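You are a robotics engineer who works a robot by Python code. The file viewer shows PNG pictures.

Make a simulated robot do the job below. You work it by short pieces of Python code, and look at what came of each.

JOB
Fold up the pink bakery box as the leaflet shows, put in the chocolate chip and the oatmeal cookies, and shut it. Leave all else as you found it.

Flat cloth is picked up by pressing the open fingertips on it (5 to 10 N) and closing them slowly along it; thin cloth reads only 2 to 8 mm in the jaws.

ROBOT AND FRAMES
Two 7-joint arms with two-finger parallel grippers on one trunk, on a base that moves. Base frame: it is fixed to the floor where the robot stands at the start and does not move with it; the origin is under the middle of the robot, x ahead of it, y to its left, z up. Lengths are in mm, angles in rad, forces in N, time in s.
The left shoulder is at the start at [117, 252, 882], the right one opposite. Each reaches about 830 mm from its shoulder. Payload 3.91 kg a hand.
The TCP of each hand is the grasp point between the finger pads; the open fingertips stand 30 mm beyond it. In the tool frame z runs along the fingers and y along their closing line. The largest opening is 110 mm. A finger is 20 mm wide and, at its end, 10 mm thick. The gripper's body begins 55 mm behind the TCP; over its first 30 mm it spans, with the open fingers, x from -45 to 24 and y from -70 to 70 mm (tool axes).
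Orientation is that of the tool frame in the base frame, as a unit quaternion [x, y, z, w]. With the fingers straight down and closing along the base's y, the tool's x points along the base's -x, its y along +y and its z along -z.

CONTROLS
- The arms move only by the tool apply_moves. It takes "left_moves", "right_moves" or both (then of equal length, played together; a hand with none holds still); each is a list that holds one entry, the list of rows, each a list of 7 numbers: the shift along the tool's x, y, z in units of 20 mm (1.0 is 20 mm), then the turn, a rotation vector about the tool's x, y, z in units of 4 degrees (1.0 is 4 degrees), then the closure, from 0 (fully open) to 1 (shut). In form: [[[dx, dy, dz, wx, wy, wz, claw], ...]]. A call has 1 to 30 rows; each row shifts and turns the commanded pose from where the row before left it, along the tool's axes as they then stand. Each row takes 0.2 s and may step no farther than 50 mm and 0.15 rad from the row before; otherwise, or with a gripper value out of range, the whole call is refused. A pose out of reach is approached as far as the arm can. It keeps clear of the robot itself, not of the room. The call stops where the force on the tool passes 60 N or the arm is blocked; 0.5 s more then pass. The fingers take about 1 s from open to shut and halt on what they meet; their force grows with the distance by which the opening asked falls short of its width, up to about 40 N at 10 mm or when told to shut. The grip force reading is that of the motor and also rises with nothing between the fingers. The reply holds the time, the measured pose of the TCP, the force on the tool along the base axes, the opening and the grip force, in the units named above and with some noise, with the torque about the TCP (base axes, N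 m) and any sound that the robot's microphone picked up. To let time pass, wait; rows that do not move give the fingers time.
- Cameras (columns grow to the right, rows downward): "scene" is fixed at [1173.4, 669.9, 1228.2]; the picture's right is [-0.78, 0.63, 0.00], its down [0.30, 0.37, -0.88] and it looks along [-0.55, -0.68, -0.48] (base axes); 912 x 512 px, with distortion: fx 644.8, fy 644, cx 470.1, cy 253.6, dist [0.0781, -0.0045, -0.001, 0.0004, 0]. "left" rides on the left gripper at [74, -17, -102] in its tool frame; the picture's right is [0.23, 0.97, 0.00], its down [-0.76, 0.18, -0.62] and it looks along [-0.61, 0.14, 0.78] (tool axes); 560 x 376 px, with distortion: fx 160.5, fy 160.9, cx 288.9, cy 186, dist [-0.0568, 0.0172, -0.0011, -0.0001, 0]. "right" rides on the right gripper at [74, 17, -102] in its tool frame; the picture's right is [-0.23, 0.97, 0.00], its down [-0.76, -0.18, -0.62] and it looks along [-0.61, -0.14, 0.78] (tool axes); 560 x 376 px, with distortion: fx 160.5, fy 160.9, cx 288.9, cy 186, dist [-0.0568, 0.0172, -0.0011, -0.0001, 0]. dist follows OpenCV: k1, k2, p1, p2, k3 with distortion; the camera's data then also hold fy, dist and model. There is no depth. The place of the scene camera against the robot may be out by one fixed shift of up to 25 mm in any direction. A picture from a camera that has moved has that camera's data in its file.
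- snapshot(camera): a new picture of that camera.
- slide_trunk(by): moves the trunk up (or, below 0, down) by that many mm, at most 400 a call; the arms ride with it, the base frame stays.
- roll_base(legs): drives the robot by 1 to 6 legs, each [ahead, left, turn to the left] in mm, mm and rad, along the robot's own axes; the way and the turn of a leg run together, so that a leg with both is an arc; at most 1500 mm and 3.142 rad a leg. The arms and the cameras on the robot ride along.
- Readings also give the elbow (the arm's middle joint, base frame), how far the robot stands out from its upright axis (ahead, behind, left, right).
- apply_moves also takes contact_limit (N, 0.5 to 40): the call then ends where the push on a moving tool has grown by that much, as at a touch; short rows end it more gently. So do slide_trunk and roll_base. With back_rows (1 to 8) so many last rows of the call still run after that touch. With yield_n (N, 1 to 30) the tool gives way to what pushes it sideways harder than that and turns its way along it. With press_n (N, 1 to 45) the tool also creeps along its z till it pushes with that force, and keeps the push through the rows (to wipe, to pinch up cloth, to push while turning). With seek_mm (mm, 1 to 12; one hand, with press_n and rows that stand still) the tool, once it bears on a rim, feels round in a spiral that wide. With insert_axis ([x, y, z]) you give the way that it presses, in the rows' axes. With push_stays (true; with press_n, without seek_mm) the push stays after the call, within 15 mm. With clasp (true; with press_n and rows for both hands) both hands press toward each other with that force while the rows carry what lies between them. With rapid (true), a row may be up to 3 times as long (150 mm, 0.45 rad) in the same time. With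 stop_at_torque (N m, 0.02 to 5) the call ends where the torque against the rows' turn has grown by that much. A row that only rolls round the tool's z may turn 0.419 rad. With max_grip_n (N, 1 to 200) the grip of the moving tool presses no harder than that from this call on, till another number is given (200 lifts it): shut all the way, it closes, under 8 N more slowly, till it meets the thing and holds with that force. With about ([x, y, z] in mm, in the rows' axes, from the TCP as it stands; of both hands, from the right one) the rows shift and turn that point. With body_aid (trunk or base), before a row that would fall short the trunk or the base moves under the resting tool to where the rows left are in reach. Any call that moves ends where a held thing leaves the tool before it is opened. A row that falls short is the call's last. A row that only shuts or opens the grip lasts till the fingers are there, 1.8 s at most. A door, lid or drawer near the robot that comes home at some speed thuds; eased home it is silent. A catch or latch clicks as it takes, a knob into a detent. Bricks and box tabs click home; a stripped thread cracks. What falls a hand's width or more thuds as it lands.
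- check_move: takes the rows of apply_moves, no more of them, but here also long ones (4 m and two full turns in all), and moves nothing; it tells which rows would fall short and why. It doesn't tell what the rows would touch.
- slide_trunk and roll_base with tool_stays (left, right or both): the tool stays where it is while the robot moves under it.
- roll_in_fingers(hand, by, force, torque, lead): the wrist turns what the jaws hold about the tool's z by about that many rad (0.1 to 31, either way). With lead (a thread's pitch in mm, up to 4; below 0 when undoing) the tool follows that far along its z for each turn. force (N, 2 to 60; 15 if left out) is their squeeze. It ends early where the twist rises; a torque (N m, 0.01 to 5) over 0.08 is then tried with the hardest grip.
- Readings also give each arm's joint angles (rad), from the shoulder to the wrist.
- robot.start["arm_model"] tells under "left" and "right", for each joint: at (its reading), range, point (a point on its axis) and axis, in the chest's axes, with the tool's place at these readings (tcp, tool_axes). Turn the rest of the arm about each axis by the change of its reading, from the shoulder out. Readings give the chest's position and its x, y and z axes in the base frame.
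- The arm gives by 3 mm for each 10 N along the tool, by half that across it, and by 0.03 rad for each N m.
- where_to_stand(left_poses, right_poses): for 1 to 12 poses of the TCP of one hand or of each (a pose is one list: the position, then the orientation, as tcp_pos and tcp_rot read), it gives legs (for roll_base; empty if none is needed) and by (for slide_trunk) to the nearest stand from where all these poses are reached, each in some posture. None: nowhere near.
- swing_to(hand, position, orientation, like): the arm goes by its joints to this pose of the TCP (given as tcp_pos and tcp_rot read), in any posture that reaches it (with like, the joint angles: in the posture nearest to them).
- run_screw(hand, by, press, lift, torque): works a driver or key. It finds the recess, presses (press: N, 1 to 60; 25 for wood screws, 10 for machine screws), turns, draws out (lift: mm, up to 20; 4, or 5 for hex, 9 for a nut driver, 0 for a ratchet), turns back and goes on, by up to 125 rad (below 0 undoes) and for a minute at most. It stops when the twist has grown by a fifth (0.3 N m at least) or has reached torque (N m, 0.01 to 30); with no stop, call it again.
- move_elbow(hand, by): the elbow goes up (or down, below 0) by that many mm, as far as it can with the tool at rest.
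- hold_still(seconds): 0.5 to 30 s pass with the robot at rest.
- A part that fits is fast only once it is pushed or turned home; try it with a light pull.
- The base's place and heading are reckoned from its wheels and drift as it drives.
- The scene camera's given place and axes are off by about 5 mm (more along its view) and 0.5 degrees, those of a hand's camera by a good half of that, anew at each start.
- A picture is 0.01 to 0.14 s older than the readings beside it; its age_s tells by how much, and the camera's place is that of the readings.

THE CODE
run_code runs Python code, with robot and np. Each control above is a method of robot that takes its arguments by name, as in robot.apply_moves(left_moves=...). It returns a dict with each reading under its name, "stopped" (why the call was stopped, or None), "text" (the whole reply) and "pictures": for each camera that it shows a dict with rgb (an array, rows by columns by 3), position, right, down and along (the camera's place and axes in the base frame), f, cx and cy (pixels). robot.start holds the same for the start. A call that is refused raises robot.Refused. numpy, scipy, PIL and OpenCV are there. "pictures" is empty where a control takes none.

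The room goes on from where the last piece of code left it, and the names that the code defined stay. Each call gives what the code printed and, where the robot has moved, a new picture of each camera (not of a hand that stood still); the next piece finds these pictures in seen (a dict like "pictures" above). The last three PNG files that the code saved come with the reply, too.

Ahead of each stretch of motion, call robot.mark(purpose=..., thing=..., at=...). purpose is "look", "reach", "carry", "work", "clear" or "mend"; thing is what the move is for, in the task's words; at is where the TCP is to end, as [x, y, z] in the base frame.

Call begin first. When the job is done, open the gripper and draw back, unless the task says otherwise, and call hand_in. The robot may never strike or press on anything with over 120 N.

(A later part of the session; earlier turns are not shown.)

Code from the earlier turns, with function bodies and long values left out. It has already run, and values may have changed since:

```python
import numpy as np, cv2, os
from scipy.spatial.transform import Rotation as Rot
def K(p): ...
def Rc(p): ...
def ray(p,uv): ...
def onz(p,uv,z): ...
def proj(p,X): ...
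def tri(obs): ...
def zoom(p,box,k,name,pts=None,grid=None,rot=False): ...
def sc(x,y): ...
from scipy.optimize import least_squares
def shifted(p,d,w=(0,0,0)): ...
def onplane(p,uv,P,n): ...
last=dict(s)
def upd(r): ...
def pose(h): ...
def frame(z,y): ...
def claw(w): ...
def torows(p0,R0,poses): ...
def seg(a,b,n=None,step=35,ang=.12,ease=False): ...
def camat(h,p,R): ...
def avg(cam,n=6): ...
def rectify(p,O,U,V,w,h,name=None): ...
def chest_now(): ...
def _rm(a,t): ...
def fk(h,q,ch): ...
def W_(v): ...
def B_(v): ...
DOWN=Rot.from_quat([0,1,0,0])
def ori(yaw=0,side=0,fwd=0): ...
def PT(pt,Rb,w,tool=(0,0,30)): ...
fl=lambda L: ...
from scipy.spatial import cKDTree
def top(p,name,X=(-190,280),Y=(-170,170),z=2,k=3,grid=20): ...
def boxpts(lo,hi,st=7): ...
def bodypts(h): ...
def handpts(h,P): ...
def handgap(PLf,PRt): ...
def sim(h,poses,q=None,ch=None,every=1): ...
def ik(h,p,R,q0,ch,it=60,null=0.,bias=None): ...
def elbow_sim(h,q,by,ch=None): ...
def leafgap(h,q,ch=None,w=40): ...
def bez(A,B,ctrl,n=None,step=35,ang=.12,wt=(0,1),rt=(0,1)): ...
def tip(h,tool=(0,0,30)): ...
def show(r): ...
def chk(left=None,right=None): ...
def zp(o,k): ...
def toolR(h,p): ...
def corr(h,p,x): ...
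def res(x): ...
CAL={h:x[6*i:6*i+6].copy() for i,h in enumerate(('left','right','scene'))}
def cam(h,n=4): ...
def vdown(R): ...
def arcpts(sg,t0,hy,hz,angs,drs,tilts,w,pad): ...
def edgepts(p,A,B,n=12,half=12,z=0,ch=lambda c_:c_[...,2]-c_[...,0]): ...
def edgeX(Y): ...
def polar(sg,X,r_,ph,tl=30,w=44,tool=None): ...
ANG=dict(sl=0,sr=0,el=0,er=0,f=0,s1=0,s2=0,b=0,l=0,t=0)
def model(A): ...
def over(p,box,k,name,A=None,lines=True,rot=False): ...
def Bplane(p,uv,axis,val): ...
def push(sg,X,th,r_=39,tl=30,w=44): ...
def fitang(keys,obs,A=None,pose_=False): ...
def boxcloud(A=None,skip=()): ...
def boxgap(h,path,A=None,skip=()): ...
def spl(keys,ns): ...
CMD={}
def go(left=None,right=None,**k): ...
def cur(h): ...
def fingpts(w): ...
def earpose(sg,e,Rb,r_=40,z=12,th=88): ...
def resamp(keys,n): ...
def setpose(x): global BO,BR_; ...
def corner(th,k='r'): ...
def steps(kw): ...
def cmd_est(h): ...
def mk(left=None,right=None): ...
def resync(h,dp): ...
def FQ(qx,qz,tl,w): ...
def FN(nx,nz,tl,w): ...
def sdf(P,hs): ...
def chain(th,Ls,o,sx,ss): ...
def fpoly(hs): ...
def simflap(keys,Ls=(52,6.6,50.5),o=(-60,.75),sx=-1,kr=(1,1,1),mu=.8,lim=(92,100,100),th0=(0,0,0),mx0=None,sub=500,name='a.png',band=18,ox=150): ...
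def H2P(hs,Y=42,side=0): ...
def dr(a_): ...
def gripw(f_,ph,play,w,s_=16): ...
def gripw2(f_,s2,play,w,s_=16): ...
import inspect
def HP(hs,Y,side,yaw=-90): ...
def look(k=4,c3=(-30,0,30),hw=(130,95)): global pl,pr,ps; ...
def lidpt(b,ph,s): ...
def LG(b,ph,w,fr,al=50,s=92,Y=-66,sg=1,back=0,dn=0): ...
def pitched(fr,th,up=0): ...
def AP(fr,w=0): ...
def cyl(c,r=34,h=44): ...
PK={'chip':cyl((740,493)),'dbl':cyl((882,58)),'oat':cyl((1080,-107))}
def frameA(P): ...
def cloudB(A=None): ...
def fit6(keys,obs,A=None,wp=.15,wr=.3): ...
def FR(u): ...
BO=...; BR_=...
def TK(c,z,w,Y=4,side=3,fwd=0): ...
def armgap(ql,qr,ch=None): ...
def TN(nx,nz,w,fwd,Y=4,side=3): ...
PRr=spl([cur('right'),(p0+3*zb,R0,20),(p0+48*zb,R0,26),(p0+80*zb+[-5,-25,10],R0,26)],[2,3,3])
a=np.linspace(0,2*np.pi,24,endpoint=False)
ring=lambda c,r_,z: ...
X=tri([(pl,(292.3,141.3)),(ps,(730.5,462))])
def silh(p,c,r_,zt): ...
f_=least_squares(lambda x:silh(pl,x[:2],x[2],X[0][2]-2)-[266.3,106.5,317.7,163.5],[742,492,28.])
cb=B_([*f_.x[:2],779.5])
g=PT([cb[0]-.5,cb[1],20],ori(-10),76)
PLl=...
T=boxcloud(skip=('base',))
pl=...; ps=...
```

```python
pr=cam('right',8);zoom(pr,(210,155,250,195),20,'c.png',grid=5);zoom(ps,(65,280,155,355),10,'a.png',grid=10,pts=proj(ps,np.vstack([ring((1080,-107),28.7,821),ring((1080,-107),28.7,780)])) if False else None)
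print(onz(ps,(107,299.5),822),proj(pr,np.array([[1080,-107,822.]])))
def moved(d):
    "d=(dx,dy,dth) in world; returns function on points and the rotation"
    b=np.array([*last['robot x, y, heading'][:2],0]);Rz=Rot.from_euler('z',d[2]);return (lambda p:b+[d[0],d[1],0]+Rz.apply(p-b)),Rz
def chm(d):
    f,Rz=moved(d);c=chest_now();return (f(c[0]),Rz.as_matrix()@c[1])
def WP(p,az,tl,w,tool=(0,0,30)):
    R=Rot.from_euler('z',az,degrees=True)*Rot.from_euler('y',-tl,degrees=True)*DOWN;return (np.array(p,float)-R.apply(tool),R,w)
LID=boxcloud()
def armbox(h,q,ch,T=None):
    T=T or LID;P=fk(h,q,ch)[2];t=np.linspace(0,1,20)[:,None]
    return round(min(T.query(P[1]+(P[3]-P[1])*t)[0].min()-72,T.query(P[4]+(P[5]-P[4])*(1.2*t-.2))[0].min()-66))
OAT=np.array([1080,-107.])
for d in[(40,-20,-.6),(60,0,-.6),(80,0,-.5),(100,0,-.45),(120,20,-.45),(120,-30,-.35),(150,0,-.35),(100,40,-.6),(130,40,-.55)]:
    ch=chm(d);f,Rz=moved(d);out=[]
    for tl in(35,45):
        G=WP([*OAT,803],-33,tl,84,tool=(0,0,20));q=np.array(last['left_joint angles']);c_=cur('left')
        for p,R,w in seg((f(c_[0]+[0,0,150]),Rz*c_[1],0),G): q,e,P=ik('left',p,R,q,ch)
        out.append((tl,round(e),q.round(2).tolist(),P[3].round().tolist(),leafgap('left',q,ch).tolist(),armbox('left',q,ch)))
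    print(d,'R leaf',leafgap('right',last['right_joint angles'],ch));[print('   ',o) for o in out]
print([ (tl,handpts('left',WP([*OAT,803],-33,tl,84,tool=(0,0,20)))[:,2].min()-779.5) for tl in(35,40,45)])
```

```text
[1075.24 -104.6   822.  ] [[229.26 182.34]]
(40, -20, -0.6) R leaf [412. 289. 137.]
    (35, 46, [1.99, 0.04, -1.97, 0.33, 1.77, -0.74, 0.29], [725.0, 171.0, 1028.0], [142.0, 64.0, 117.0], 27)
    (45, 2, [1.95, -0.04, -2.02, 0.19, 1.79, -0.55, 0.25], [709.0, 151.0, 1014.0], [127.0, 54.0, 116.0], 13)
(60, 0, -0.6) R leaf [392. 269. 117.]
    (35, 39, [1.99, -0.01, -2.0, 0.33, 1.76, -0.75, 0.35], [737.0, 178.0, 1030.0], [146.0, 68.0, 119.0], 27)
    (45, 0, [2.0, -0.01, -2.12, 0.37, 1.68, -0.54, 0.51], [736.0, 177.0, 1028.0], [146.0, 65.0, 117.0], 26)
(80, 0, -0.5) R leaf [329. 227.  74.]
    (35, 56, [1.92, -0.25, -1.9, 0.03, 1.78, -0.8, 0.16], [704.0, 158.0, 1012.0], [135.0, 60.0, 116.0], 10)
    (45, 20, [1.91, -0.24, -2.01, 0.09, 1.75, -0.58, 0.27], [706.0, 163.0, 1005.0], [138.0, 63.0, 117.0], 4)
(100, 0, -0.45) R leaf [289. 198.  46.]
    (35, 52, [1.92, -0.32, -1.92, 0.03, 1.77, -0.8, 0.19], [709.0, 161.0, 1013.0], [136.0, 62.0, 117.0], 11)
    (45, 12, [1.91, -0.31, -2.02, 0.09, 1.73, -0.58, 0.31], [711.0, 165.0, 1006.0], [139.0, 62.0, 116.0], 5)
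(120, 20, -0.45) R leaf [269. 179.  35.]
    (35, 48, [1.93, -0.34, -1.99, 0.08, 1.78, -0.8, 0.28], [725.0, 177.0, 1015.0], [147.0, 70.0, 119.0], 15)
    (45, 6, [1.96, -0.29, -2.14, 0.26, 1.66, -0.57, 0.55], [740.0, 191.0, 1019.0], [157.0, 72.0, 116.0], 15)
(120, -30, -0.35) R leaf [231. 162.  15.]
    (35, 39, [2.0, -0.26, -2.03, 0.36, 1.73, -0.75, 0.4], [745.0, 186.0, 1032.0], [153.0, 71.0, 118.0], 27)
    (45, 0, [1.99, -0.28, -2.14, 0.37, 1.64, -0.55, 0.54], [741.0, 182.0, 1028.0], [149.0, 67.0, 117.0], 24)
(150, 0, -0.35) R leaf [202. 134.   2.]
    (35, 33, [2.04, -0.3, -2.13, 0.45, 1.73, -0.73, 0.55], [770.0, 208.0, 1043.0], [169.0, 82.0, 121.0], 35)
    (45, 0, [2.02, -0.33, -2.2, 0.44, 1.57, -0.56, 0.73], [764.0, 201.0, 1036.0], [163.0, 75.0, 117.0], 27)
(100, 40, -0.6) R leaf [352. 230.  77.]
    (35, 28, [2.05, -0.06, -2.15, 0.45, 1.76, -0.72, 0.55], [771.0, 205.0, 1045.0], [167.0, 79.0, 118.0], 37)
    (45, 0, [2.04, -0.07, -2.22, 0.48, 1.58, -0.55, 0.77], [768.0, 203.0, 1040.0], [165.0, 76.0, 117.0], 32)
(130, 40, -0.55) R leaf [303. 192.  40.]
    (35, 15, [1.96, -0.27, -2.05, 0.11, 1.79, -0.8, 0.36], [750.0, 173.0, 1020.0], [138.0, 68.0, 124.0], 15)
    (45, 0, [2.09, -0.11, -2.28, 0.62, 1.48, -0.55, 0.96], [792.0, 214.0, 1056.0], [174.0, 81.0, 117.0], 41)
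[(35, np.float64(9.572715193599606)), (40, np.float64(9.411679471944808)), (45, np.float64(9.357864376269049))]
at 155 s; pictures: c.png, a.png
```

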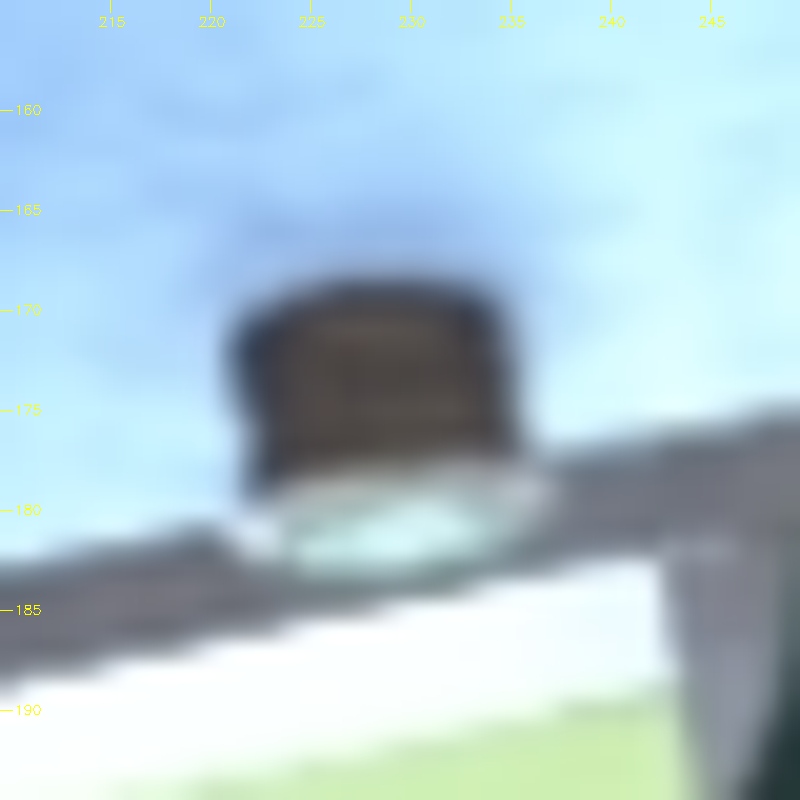

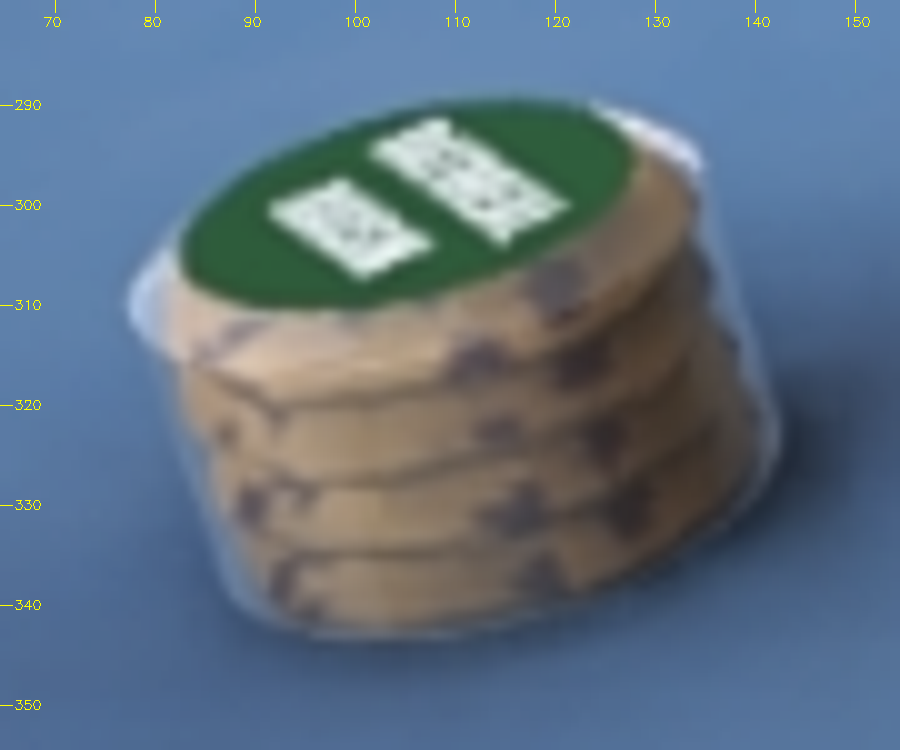

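```python
print([onz(ps,uv,0).round() for uv in[(720,274),(800,318),(905,370)]])
X=tri([(ps,(105.3,299.8)),(pr,(229,180.7))]);print(X);OAT=np.array([1078,-106.])
D=(115,5,-.62);ch=chm(D);f,Rz=moved(D)
def run(h,keys,q,ch,tag=''):
    worst=[0,999,999]
    for a,b in zip(keys[:-1],keys[1:]):
        for p,R,w in seg(a,b):
            q,e,P=ik(h,p,R,q,ch);worst=[max(worst[0],e),min(worst[1],leafgap(h,q,ch,w).min()),min(worst[2],armbox(h,q,ch))]
        print('  ',tag,q.round(2),P[3].round(),np.round(worst))
    return q
rel=lambda P:(f(P[0]),Rz*P[1],P[2])
def unrel(P):
    b=np.array([*last['robot x, y, heading'][:2],0]);return (b+Rz.inv().apply(P[0]-b-[D[0],D[1],0]),Rz.inv()*P[1],P[2])
G=WP([*OAT,805],-35,45,84,tool=(0,0,20));preG=WP([OAT[0]-35,OAT[1]+75,985],-35,45,84,tool=(0,0,20));trav=unrel(preG);print('travel',trav[0])
upb=PT([-5,-38,110],ori(40),68)
q=run('left',[cur('left'),upb,trav],np.array(last['left_joint angles']),chest_now(),'out')
for u in np.linspace(0,1,6):
    c=chm(np.array(D)*u);x_,R_,_,_=fk('left',q,c);print('drive',armbox('left',q,c),leafgap('left',q,c),int(LID.query(handpts('left',(x_,Rot.from_matrix(R_),84)))[0].min()),leafgap('right',last['right_joint angles'],c))
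slot=W_([1,42,27]);PLc=WP(slot,-80,45,0,tool=(0,0,20))
q=run('left',[preG,G,WP([*OAT+[-15,25],880],-38,45,0,(0,0,20)),WP([950,260,900],-65,45,0,(0,0,20)),WP(slot+[0,0,70],-80,45,0,(0,0,20)),PLc],q,ch,'fetch')
print('place gap',boxgap('left',[(PLc[0],PLc[1],68)]),handpts('left',PLc)[:,2].min()-779.5)
FB=(BO,BR_)
for Y,sg in((55,-1),(-55,1)):
    q2=run('left',[PLc,WP(slot+[0,30,150],-80+(-60 if sg==1 else 40),20,0)]+[LG(b,ph,0,FB,0,s=99,Y=Y,sg=sg) for b,ph in[(43,82),(70,125),(84,166),(88,171)]],q,ch,'lid%d'%sg)
qr=run('right',[rel(cur('right')),PT([20,-55,120],ori(60,-30,-10),0),PT([-20,-45,56],ori(60,-30,-10),0)],np.array(last['right_joint angles']),ch,'R')
```

```text
[array([-877., -373.,    0.]), array([-820.,  -49.,    0.]), array([-788.,  265.,    0.])]
(array([1076.32, -106.51,  818.81]), [2.180770306227668, 2.180770306227955])
travel [903.78 416.15 999.14]
   out [ 2.52  0.25 -2.05  1.56  2.   -1.23  0.26] [ 565.  519. 1201.] [  0. 249.  80.]
   out [ 2.65  0.45 -2.25  1.51  1.35 -0.73  1.16] [ 527.  583. 1224.] [  0. 249.  80.]
drive 231 [609. 421. 369.] 151 [190. 182. 164.]
drive 184 [555. 353. 299.] 124 [216. 199. 114.]
drive 156 [497. 288. 233.] 89 [246. 206.  78.]
drive 140 [439. 227. 174.] 62 [280. 208.  69.]
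drive 146 [383. 173. 128.] 85 [316. 215.  62.]
drive 169 [329. 128. 103.] 138 [353. 227.  75.]
   fetch [ 2.2   0.15 -2.29  0.97  1.23 -0.52  1.2 ] [ 825.  223. 1090.] [ 0. 82. 57.]
   fetch [ 2.4   0.29 -2.28  1.25  1.25 -0.57  1.18] [ 834.  269. 1154.] [ 0. 82. 57.]
   fetch [ 2.97  1.62 -2.51  2.11  1.61 -0.74 -0.16] [ 704.  642. 1068.] [ 0. 82. 50.]
   fetch [ 2.88  2.04 -2.36  2.42  1.62 -1.03 -0.45] [604. 668. 976.] [ 0. 82. 50.]
   fetch [ 2.81  2.01 -2.57  2.34  1.51 -0.82 -0.55] [602. 670. 980.] [ 0. 82. 50.]
place gap [0] 12.857864376269049
   lid-1 [ 2.96  1.64 -2.03  2.51  1.63 -1.58  0.71] [ 697.  647. 1075.] [ 17. 288. 108.]
   lid-1 [ 2.68  0.79 -2.11  2.02  1.9  -1.44  1.69] [ 822.  441. 1205.] [ 17. 108. 108.]
   lid-1 [ 2.76  1.74 -2.12  2.36  1.76 -1.12  1.23] [ 674.  658. 1052.] [ 17. 108. 108.]
   lid-1 [ 2.89  2.34 -2.45  2.1   2.26 -1.02  0.21] [524. 650. 912.] [ 17. 108. 108.]
   lid-1 [ 2.93  2.4  -2.49  2.03  2.31 -1.08  0.11] [515. 639. 894.] [ 17. 108. 108.]
   lid1 [ 2.97  1.48 -2.2   2.13  2.08 -1.62 -1.25] [ 726.  625. 1110.] [  0. 293. 101.]
   lid1 [ 2.78  0.67 -2.11  2.3   1.98 -1.3  -1.13] [ 811.  410. 1241.] [  0. 106. 101.]
   lid1 [ 2.46  1.77 -1.83  2.51  1.84 -1.1  -1.85] [ 657.  667. 1062.] [ 77. 106. 101.]
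   lid1 [ 2.59  2.57 -2.37  2.4   2.22 -0.97 -3.  ] [421. 648. 940.] [ 77. 106. 101.]
   lid1 [ 2.66  2.57 -2.41  2.34  2.25 -1.01 -3.  ] [430. 642. 924.] [ 77. 106. 101.]
   R [ 2.23 -0.36 -1.61  1.79 -2.02  1.31 -0.93] [ 603.  -97. 1117.] [  0.  58. 113.]
   R [ 1.67 -0.4  -1.53  1.67 -2.43  1.61 -1.15] [581. -70. 955.] [66. 58. 31.]
at 155 s; pictures: none, as the robot has not moved
```

```python
D=(98,0,-.62);ch=chm(D);f,Rz=moved(D)
preG=WP([OAT[0]-35,OAT[1]+70,975],-35,45,84,tool=(0,0,20));trav=unrel(preG)
c_=cur('left')
P0=[(c_[0],c_[1],66)]
PLl=spl([P0[0],PT([0,-41,70],ori(35),66),PT([-20,-22,140],ori(45,-6,5),72),trav],[3,3,8])
print(boxgap('left',P0+PLl),min(int(handgap(a,cur('right'))) for a in PLl),steps(mk(P0+PLl)))
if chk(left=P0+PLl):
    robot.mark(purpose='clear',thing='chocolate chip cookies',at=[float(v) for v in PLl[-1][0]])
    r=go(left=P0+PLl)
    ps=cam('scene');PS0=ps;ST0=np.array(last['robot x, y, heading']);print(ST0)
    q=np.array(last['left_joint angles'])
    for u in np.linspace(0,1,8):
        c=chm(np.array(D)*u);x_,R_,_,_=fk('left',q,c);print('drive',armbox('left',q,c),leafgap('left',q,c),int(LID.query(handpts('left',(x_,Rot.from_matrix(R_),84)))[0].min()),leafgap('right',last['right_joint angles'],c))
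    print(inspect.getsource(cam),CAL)
```

```text
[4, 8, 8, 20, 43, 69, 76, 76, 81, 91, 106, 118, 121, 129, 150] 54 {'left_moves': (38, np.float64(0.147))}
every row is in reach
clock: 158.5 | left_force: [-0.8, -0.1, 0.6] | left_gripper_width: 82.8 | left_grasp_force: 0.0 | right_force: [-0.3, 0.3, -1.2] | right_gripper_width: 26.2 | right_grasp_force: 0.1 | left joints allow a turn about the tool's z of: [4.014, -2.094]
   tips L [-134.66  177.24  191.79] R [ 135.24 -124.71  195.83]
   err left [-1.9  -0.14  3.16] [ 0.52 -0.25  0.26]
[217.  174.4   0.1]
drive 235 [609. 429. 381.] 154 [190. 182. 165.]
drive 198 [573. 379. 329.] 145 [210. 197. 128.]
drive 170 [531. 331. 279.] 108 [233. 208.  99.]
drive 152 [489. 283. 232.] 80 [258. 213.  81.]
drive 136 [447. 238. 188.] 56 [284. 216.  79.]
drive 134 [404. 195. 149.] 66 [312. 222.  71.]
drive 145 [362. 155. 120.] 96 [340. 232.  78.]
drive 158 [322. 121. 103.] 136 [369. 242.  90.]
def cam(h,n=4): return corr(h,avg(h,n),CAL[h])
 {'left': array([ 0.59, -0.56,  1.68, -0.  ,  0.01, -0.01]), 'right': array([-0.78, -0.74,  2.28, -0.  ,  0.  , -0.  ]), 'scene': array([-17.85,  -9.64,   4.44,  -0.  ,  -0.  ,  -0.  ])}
at 158 s; pictures: scene, left
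```

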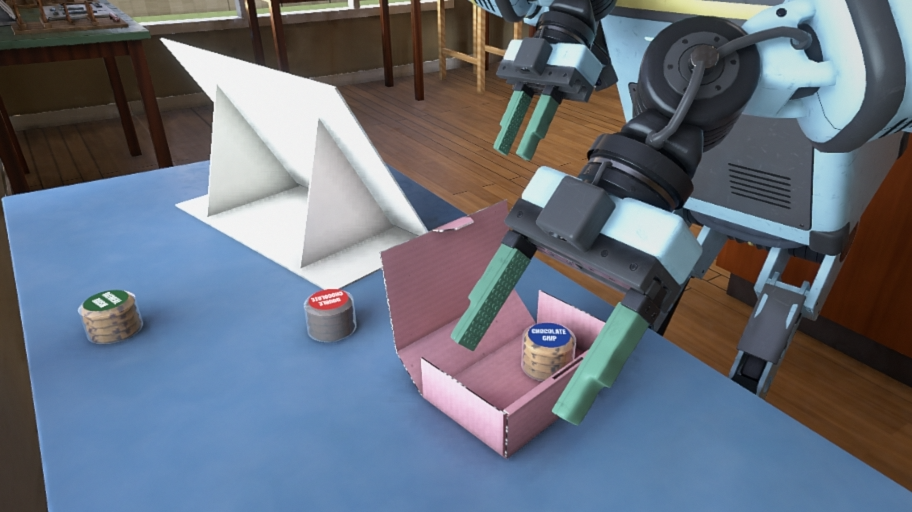

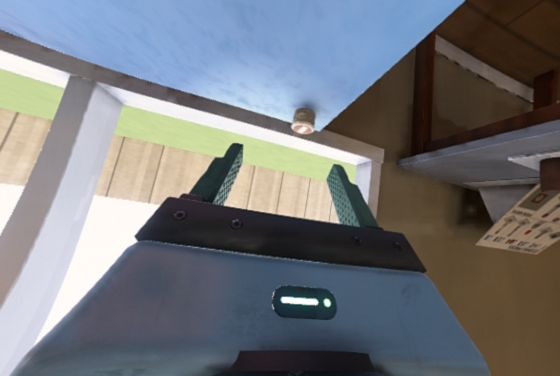

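```python
zoom(cam('left',8),(280,95,330,145),16,'d.png',grid=10)
def baseT(st): return np.array([st[0],st[1],0]),Rot.from_euler('z',st[2])
def drive(leg):
    s0=np.array(last['robot x, y, heading']);r=upd(robot.roll_base(legs=[leg]));show(r);s1=np.array(r['robot x, y, heading']);print(s0,s1)
    (b0,R0),(b1,R1)=baseT(s0),baseT(s1);Rd=R1*R0.inv()
    for h in CMD:
        if CMD[h]: CMD[h]=(b1+Rd.apply(CMD[h][0]-b0),Rd*CMD[h][1],CMD[h][2]);print(h,'cmd-meas',CMD[h][0]-pose(h)[0])
    return r
robot.mark(purpose='reach',thing='oatmeal cookies',at=[float(v) for v in preG[0]])
r=drive([98.,15.,-.62])
ps=cam('scene');pl=cam('left',8);u=proj(pl,np.array([[*OAT,822.]]))[0];print(u)
zoom(pl,(int(u[0])-50,max(0,int(u[1])-50),int(u[0])+50,max(0,int(u[1])-50)+100),9,'b.png',grid=10)
```

```text
clock: 160.6 | left_force: [0.4, -0.3, 0.1] | left_gripper_width: 82.8 | left_grasp_force: 0.1 | right_force: [-0.1, 0.3, -0.7] | right_gripper_width: 26.2 | right_grasp_force: 0.0
   tips L [345.33 243.33 193.33] R [ 388.   -160.57  195.43]
[217.  174.4   0.1] [312.5  170.8   -0.52]
right cmd-meas [1.33 2.68 1.44]
left cmd-meas [-0.69  5.13 -4.76]
[275.59  66.32]
at 161 s; pictures: scene, right, left, d.png, b.png
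```

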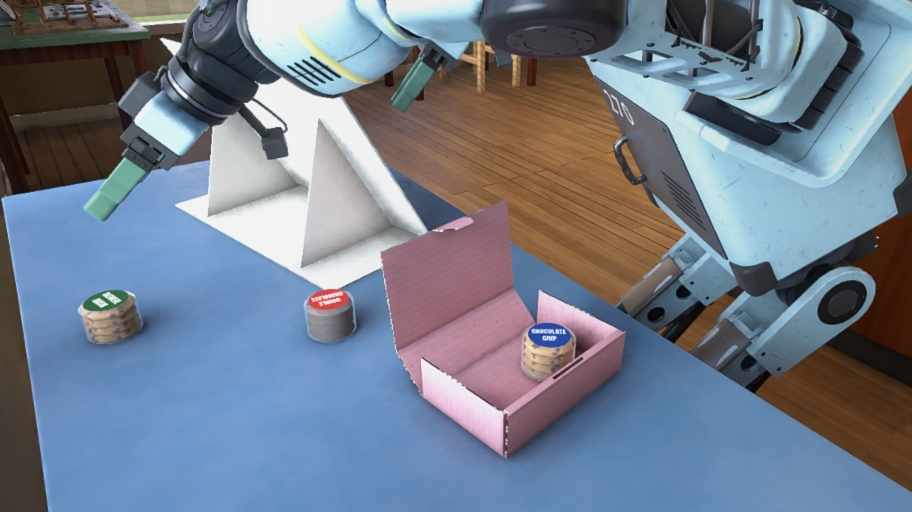

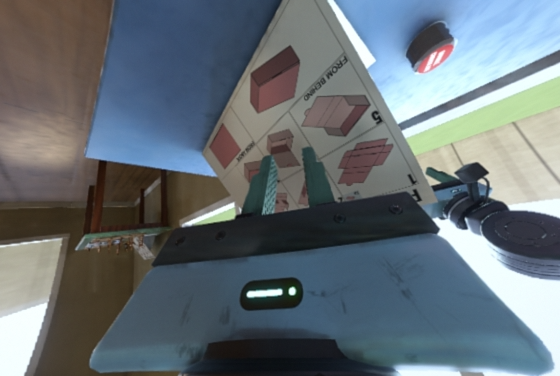

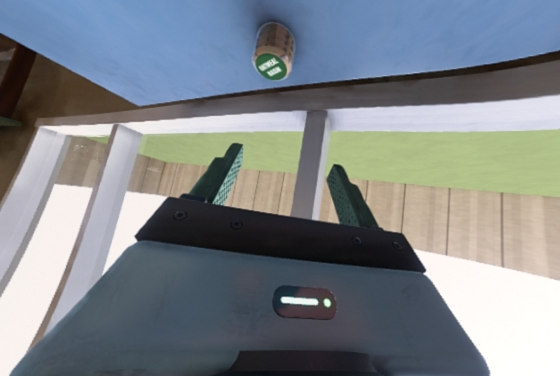

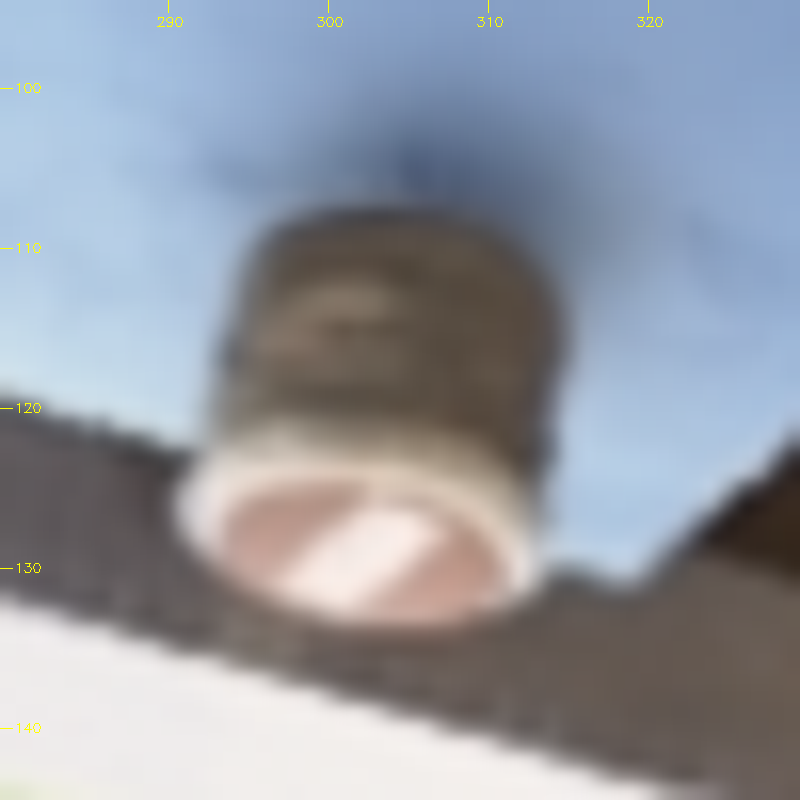

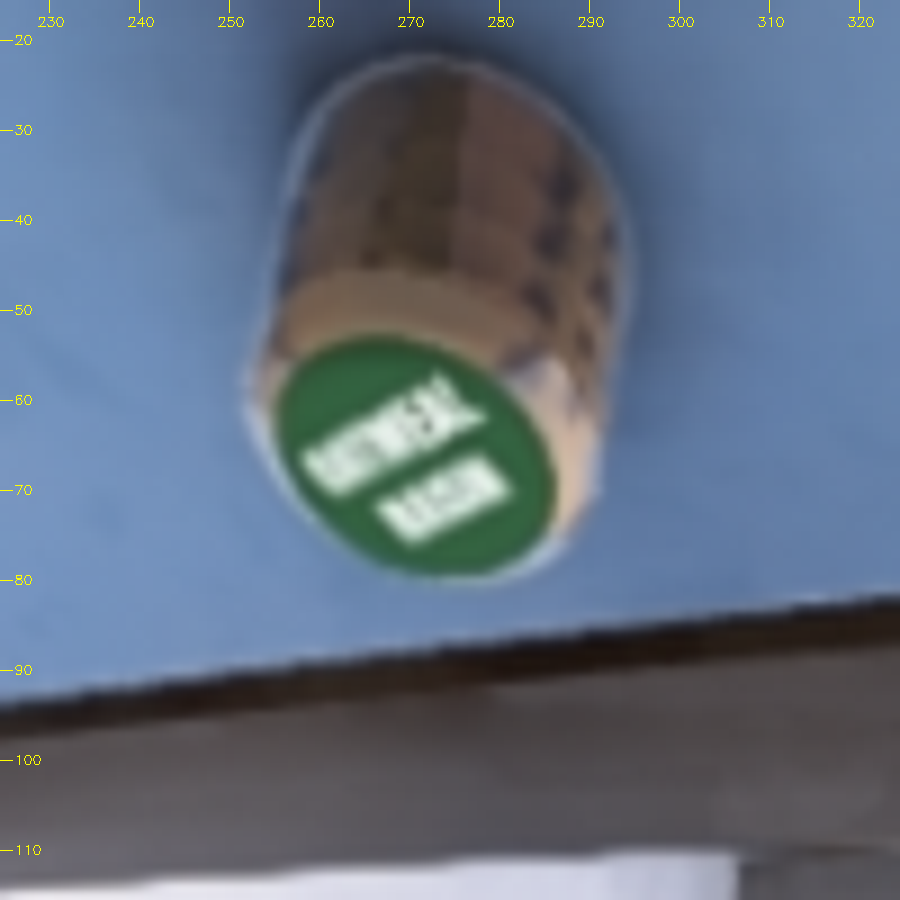

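```python
f_=least_squares(lambda x:silh(pl,x[:2],28.7,820)-[251.3,21.3,295,81],OAT);print(f_.x,f_.fun,onz(pl,(270.7,66.2),822));O2=f_.x
G=WP([*O2,805],-35,44,80,tool=(0,0,20));mid=WP([O2[0]-22,O2[1]+16,858],-35,44,84,tool=(0,0,20))
PLl=spl([cur('left'),mid],[5]);PL2=spl([mid,G],[4])
q=np.array(last['left_joint angles']);ch=chest_now()
for p,R,w in PLl+PL2:
    q,e,P=ik('left',p,R,q,ch);hp=handpts('left',(p,R,w));print(q.round(2),round(e),P[3].round(),leafgap('left',q,ch,w),'lid',armbox('left',q,ch),'dbl',int(cKDTree(hp).query(PK['dbl'])[0].min()),armbox('left',q,ch,cKDTree(PK['dbl'])),'z',int(hp[:,2].min()-779.5),'oat',int(cKDTree(hp).query(cyl(O2,29,43))[0].min()))
if chk(left=PLl+PL2):
    robot.mark(purpose='reach',thing='oatmeal cookies',at=[float(v) for v in G[0]])
    r=go(left=PLl);print(last['left_elbow'],last['chest position'])
    ps=cam('scene');pl=cam('left',8);u=proj(pl,np.array([[*O2,800.]]))[0]
    a=np.linspace(0,2*np.pi,24,endpoint=False)
    zoom(pl,(int(u[0])-70,int(u[1])-55,int(u[0])+70,int(u[1])+55),8,'b.png',grid=10,pts=proj(pl,np.vstack([ring(O2,28.7,820),ring(O2,28.7,780.5)])))
```

```text
[1077.28 -113.58] [-0.19 -0.13  0.17  0.31] [1075.85 -112.92  822.  ]
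[ 2.49  0.47 -2.12  1.41  1.26 -0.77  1.1 ] 0 [ 819.  317. 1179.] [301. 101.  89.] lid 140 dbl 136 211 z 157 oat 120
[ 2.44  0.42 -2.13  1.36  1.24 -0.74  1.12] 0 [ 821.  301. 1165.] [282.  88.  80.] lid 125 dbl 115 189 z 134 oat 95
[ 2.38  0.38 -2.13  1.29  1.22 -0.71  1.13] 0 [ 821.  285. 1150.] [262.  77.  74.] lid 110 dbl 95 168 z 111 oat 71
[ 2.33  0.33 -2.14  1.22  1.21 -0.69  1.13] 0 [ 821.  268. 1134.] [241.  70.  74.] lid 96 dbl 79 147 z 87 oat 49
[ 2.27  0.28 -2.14  1.13  1.21 -0.66  1.12] 0 [ 818.  250. 1116.] [219.  67.  78.] lid 83 dbl 70 128 z 64 oat 29
[ 2.24  0.26 -2.14  1.07  1.22 -0.64  1.09] 0 [ 816.  242. 1105.] [209.  72.  87.] lid 74 dbl 66 117 z 51 oat 19
[ 2.2   0.23 -2.14  1.01  1.24 -0.61  1.06] 0 [ 814.  234. 1093.] [198.  76.  96.] lid 64 dbl 61 107 z 37 oat 12
[ 2.16  0.2  -2.13  0.93  1.26 -0.59  1.02] 0 [ 811.  225. 1080.] [187.  80. 106.] lid 55 dbl 57 98 z 24 oat 11
[ 2.12  0.17 -2.13  0.85  1.29 -0.57  0.97] 0 [ 806.  215. 1066.] [176.  84. 117.] lid 45 dbl 57 89 z 11 oat 11
every row is in reach
clock: 162.1 | left_force: [0.6, 0.6, 0.6] | left_gripper_width: 82.8 | left_grasp_force: 0.1 | right_force: [0.1, -0.6, -0.6] | right_gripper_width: 26.2 | right_grasp_force: 0.1 | left joints allow a turn about the tool's z of: [4.189, -2.094]
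   tips L [411.3  250.31  76.38] R [ 389.32 -159.39  195.33]
   err left [ 7.1  -0.16  4.91] [ 0.28 -0.33 -0.25]
[817.1, 245.4, 1113.8] [363.1, 141.5, 1090.4]
at 162 s; pictures: scene, left, b.png
```

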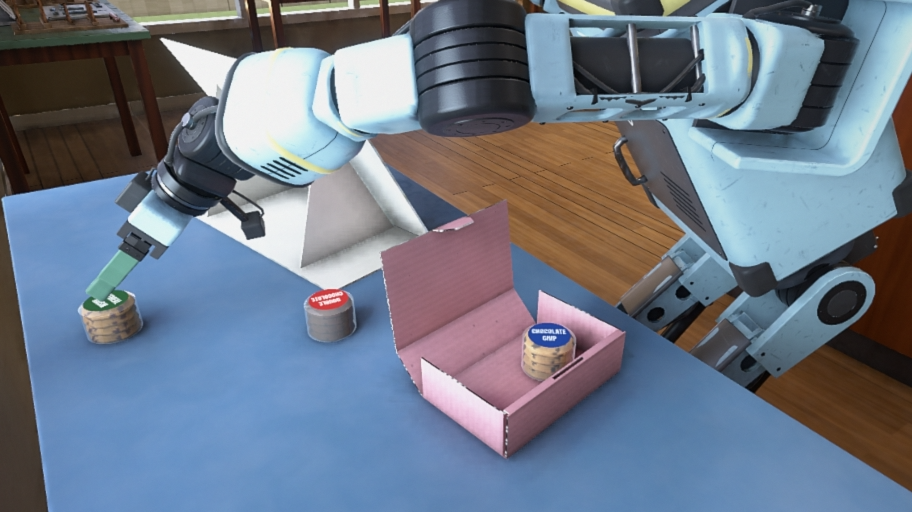

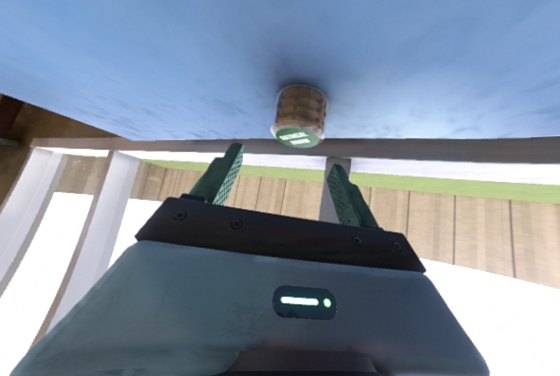

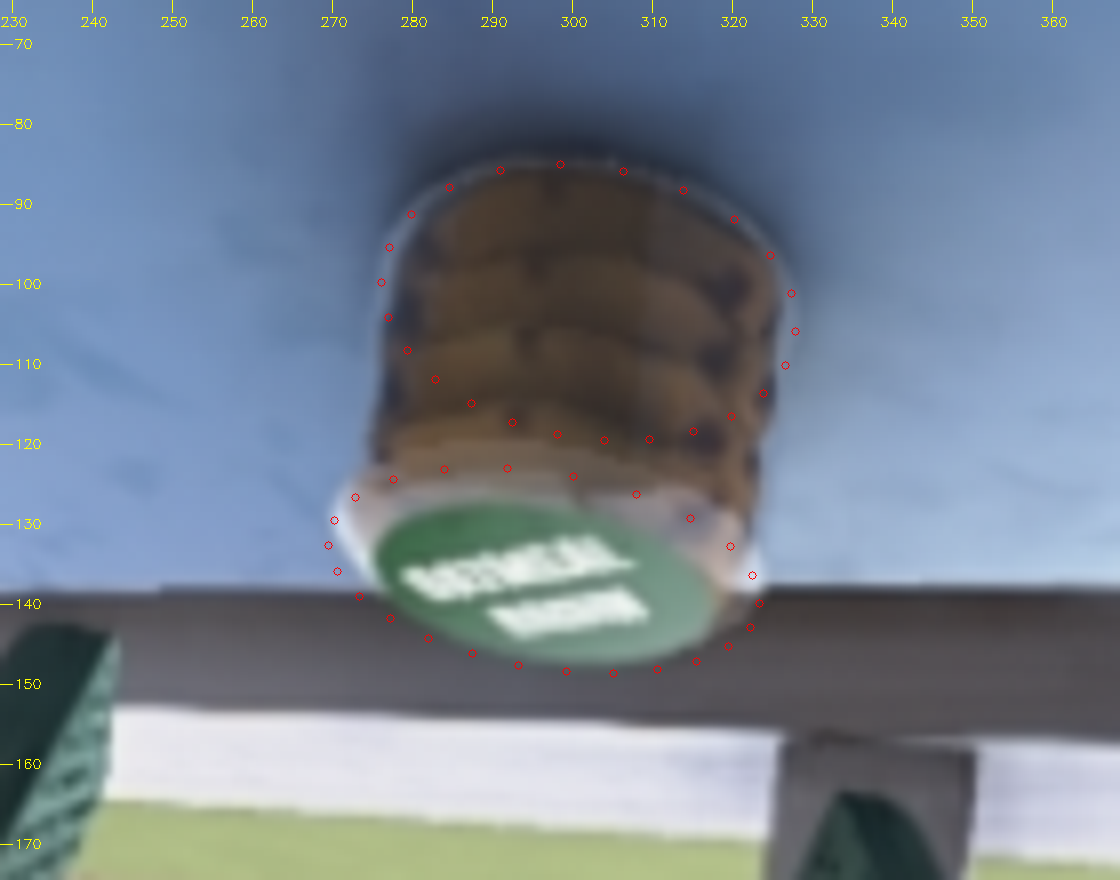

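```python
resync('left',[6.5,0,4])
PL2=spl([cur('left'),G],[4])+[(G[0],G[1],0)]
robot.mark(purpose='reach',thing='oatmeal cookies',at=[float(v) for v in G[0]])
r=go(left=PL2);GO=pose('left');print(GO[1].inv().apply(np.array([*O2,779.5])-GO[0]),last['left_elbow'])
pl=cam('left');zoom(pl,(220,90,380,220),6,'b.png',grid=10,pts=proj(pl,np.vstack([ring(O2,28.7,820),ring(O2,28.7,780.5)])))
```

```text
clock: 165.1 | left_force: [0.0, 0.5, -0.3] | left_gripper_width: 57.0 | left_grasp_force: 11.1 | right_force: [-0.6, 0.5, -1.0] | right_gripper_width: 26.2 | right_grasp_force: 0.2 | left joints allow a turn about the tool's z of: [4.014, -2.094]
   tips L [422.81 271.3   19.41] R [ 389.22 -159.38  195.23]
   err left [0.73 0.43 1.01] [ 0.2  -0.14 -0.3 ]
[19.16  0.33 38.43] [810.0, 213.7, 1064.8]
at 165 s; pictures: scene, left, b.png
```

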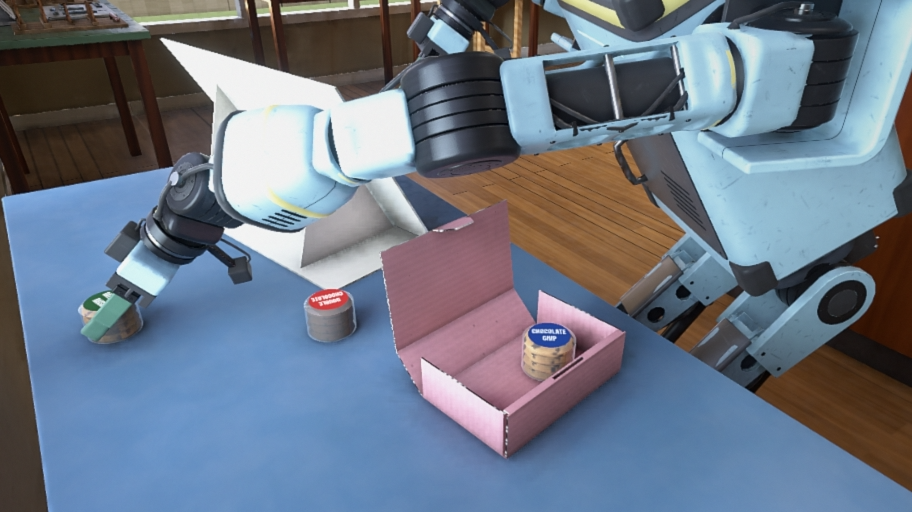

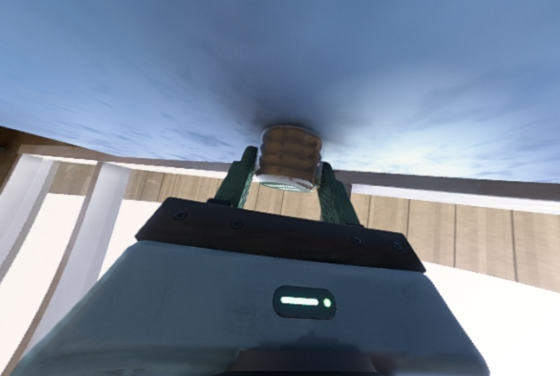

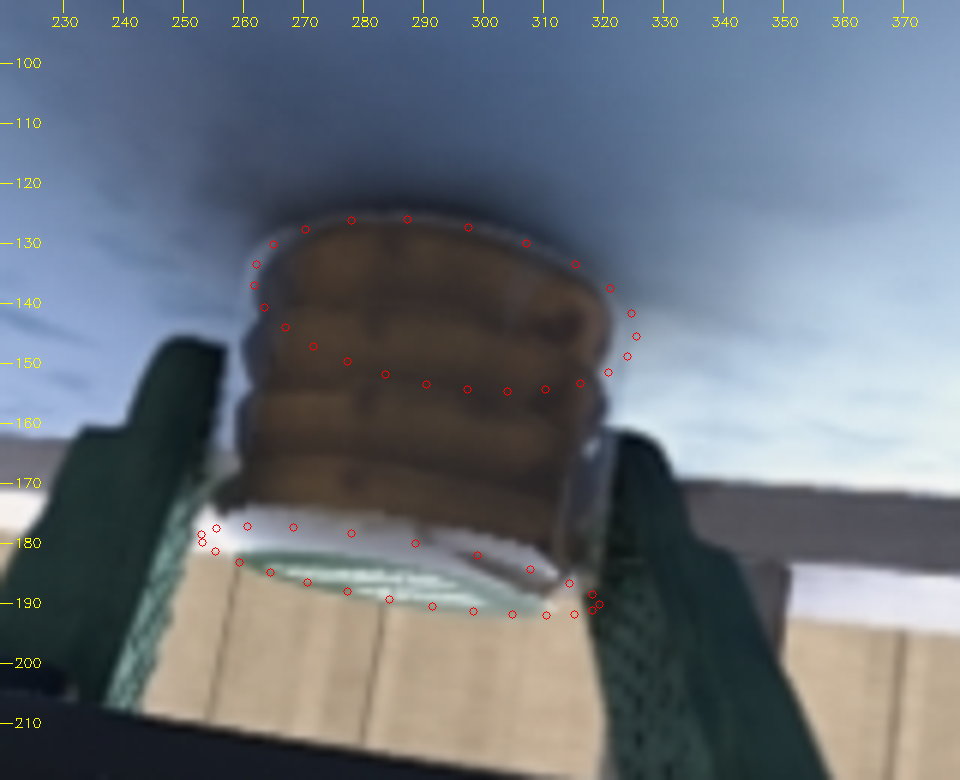

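```python
PKT=GO[1].inv().apply(np.array([*O2,779.5])-GO[0])*[1,0,1]   # pack's bottom centre in the tool
upG=WP([O2[0]-38,O2[1]+72,972],-42,44,0,tool=(0,0,20))
PLl=spl([cur('left'),WP([O2[0]-8,O2[1]+8,850],-35,44,0,tool=(0,0,20)),upG],[3,5])
q=np.array(last['left_joint angles']);ch=chest_now();w_=[]
for p,R,w in PLl:
    q,e,P=ik('left',p,R,q,ch);w_.append(leafgap('left',q,ch,57).min())
st=np.array(last['robot x, y, heading']);Db=ST0-st;print(Db,w_)
for u in np.linspace(0,1,8):
    c=chm(Db*u);x_,R_,_,_=fk('left',q,c);w_+=[armbox('left',q,c),leafgap('left',q,c).min(),LID.query(handpts('left',(x_,Rot.from_matrix(R_),57)))[0].min(),leafgap('right',last['right_joint angles'],c).min()]
print(np.array(w_[8:]).reshape(-1,4).min(0))
if min(w_)>40 and chk(left=PLl):
    robot.mark(purpose='carry',thing='oatmeal cookies',at=[float(v) for v in W_([5,30,42])])
    r=go(left=PLl)
    if not r['stopped'] and r['left_gripper_width']>50:
        r=drive([-98.,-15.,.62])
        ps=cam('scene');pl=cam('left');pr=cam('right');over(pr,(200,0,560,200),3,'c.png')
```

```text
[-95.7    3.7    0.61] [np.float64(81.0), np.float64(78.0), np.float64(75.0), np.float64(74.0), np.float64(77.0), np.float64(85.0), np.float64(95.0), np.float64(104.0)]
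[131.   104.    53.79  72.  ]
every row is in reach
clock: 167.2 | left_force: [-0.2, -0.2, -0.9] | left_gripper_width: 56.8 | left_grasp_force: 10.6 | right_force: [-0.7, 0.8, 0.2] | right_gripper_width: 26.2 | right_grasp_force: 0.1 | left joints allow a turn about the tool's z of: [3.84, -2.269]
   tips L [345.78 239.34 186.53] R [ 389.3  -159.52  195.44]
   err left [-1.77  0.3   1.11] [ 0.25 -0.2  -0.37]
clock: 169.3 | left_force: [-0.5, -0.1, -0.1] | left_gripper_width: 56.8 | left_grasp_force: 10.8 | right_force: [0.5, -0.3, 1.0] | right_gripper_width: 26.2 | right_grasp_force: 0.0
   tips L [-126.56  177.41  186.07] R [ 137.17 -124.11  195.26]
[312.7  170.7   -0.52] [217.2 177.4   0.1]
right cmd-meas [-1.52  4.2   1.64]
left cmd-meas [ 0.93  0.75 -0.71]
at 169 s; pictures: scene, right, left, c.png
```

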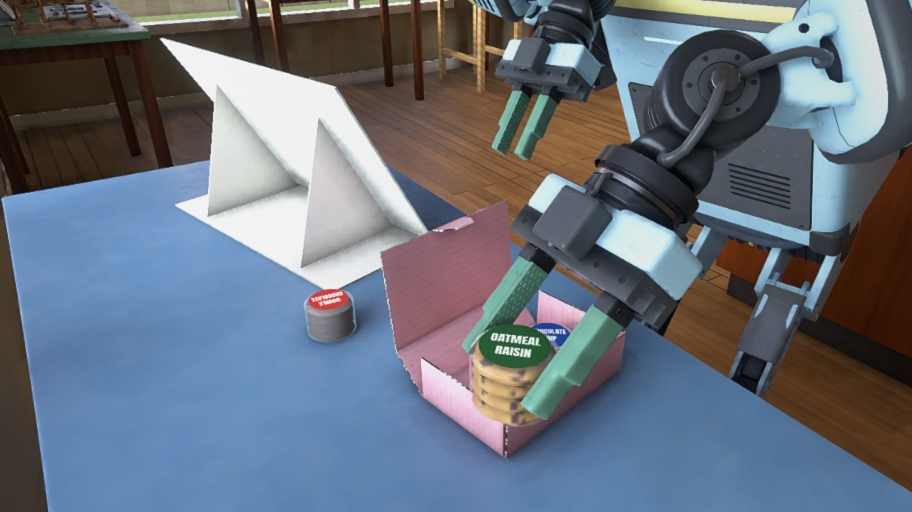

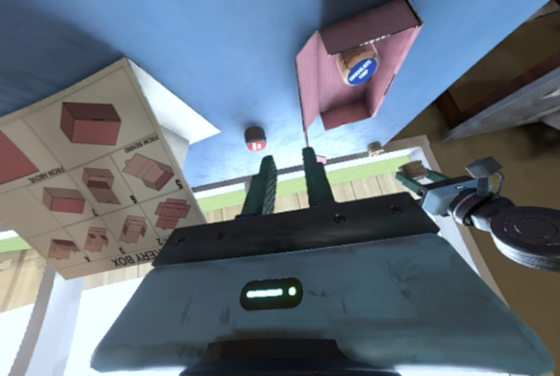

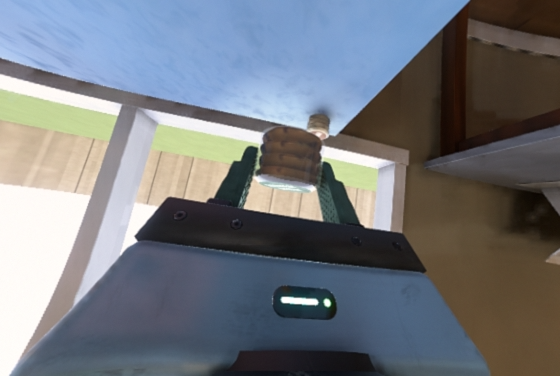

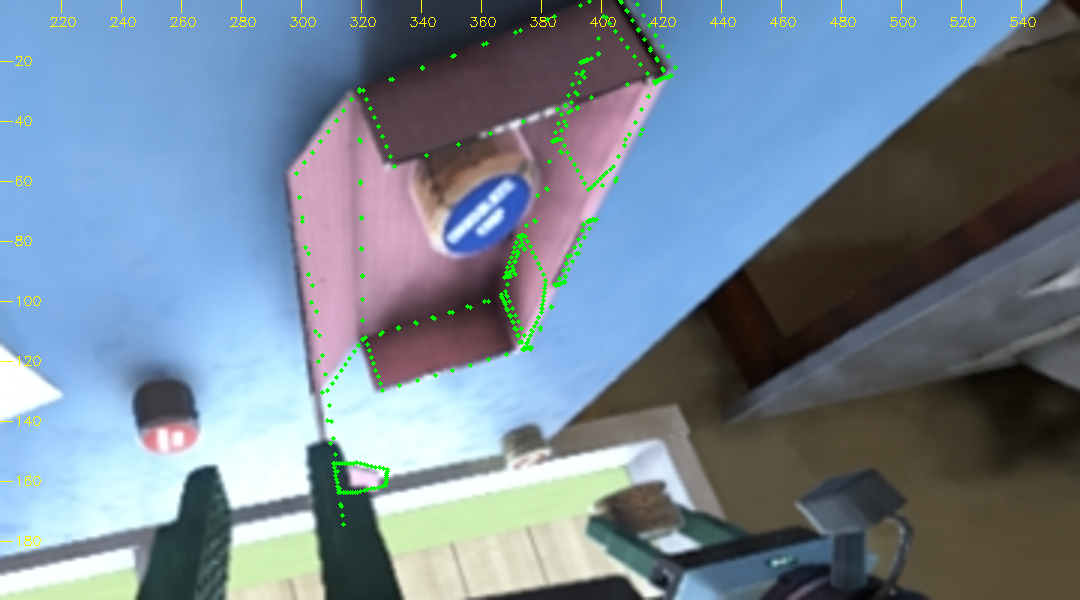

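```python
zoom(pr,(280,0,440,170),6,'c.png',grid=10)
obs=[(pr,'sr',2,(328.5,54.3)),(pr,'sr',1,(317.5,29.5)),(pr,'l',3,(295.3,56.5)),(pr,'sl',2,(325,129.3)),(pr,'sl',1,(319.8,113)),(pr,'f',2,(421.5,22.5)),(pr,'l',0,(304.5,131))]
x=fitang(['b'],obs,pose_=True);setpose(x)
def PKP(X,Y,z,yaw,w):
    az=yaw+BR_.as_euler('xyz',degrees=True)[2];R=Rot.from_euler('z',az+35,degrees=True)*G[1];return (W_([X,Y,z])-R.apply(PKT),R,w)
T=boxcloud(skip=('base',));chip=cyl(W_([1,-42,0])[:2],28.7,44.5);Tc=cKDTree(chip);res=[]
def dens(h,P):
    p,R,w=P;f=np.vstack([boxpts((-10,w/2,5),(10,w/2+10,30),2.5),boxpts((-10,w/2,-55),(10,w/2+15,5),2.5)]);return np.vstack([handpts(h,P),p+R.apply(np.vstack([f,f*[1,-1,1]]))])
for yaw in(0,15,30,45,60,75):
    best=None
    for X in(-4,2,8,14,18):
        for Y in(32,36,40,44):
            hp=dens('left',PKP(X,Y,1.5,yaw,64));g=min(T.query(hp,distance_upper_bound=30)[0].min()-.75,Tc.query(hp,distance_upper_bound=30)[0].min()+1,57-X-28.7)
            if best is None or g>best[0]: best=(round(g,1),yaw,X,Y)
    print(best)
```

```text
{'b': np.float64(41.9), 'dx': np.float64(4.8), 'dy': np.float64(-1.1), 'dyaw': np.float64(-0.6)} [-0.3  0.3  0.5 -0.4 -0.5  0.  -0.3  0.7 -0.8 -0.7  0.   0.4  1.5 -1.4]
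(np.float64(4.4), 0, -4, 36)
(np.float64(4.3), 15, 2, 40)
(np.float64(3.7), 30, 18, 40)
(np.float64(0.3), 45, 8, 32)
(np.float64(0.2), 60, 18, 36)
(np.float64(0.9), 75, 18, 32)
at 169 s; pictures: c.png
```

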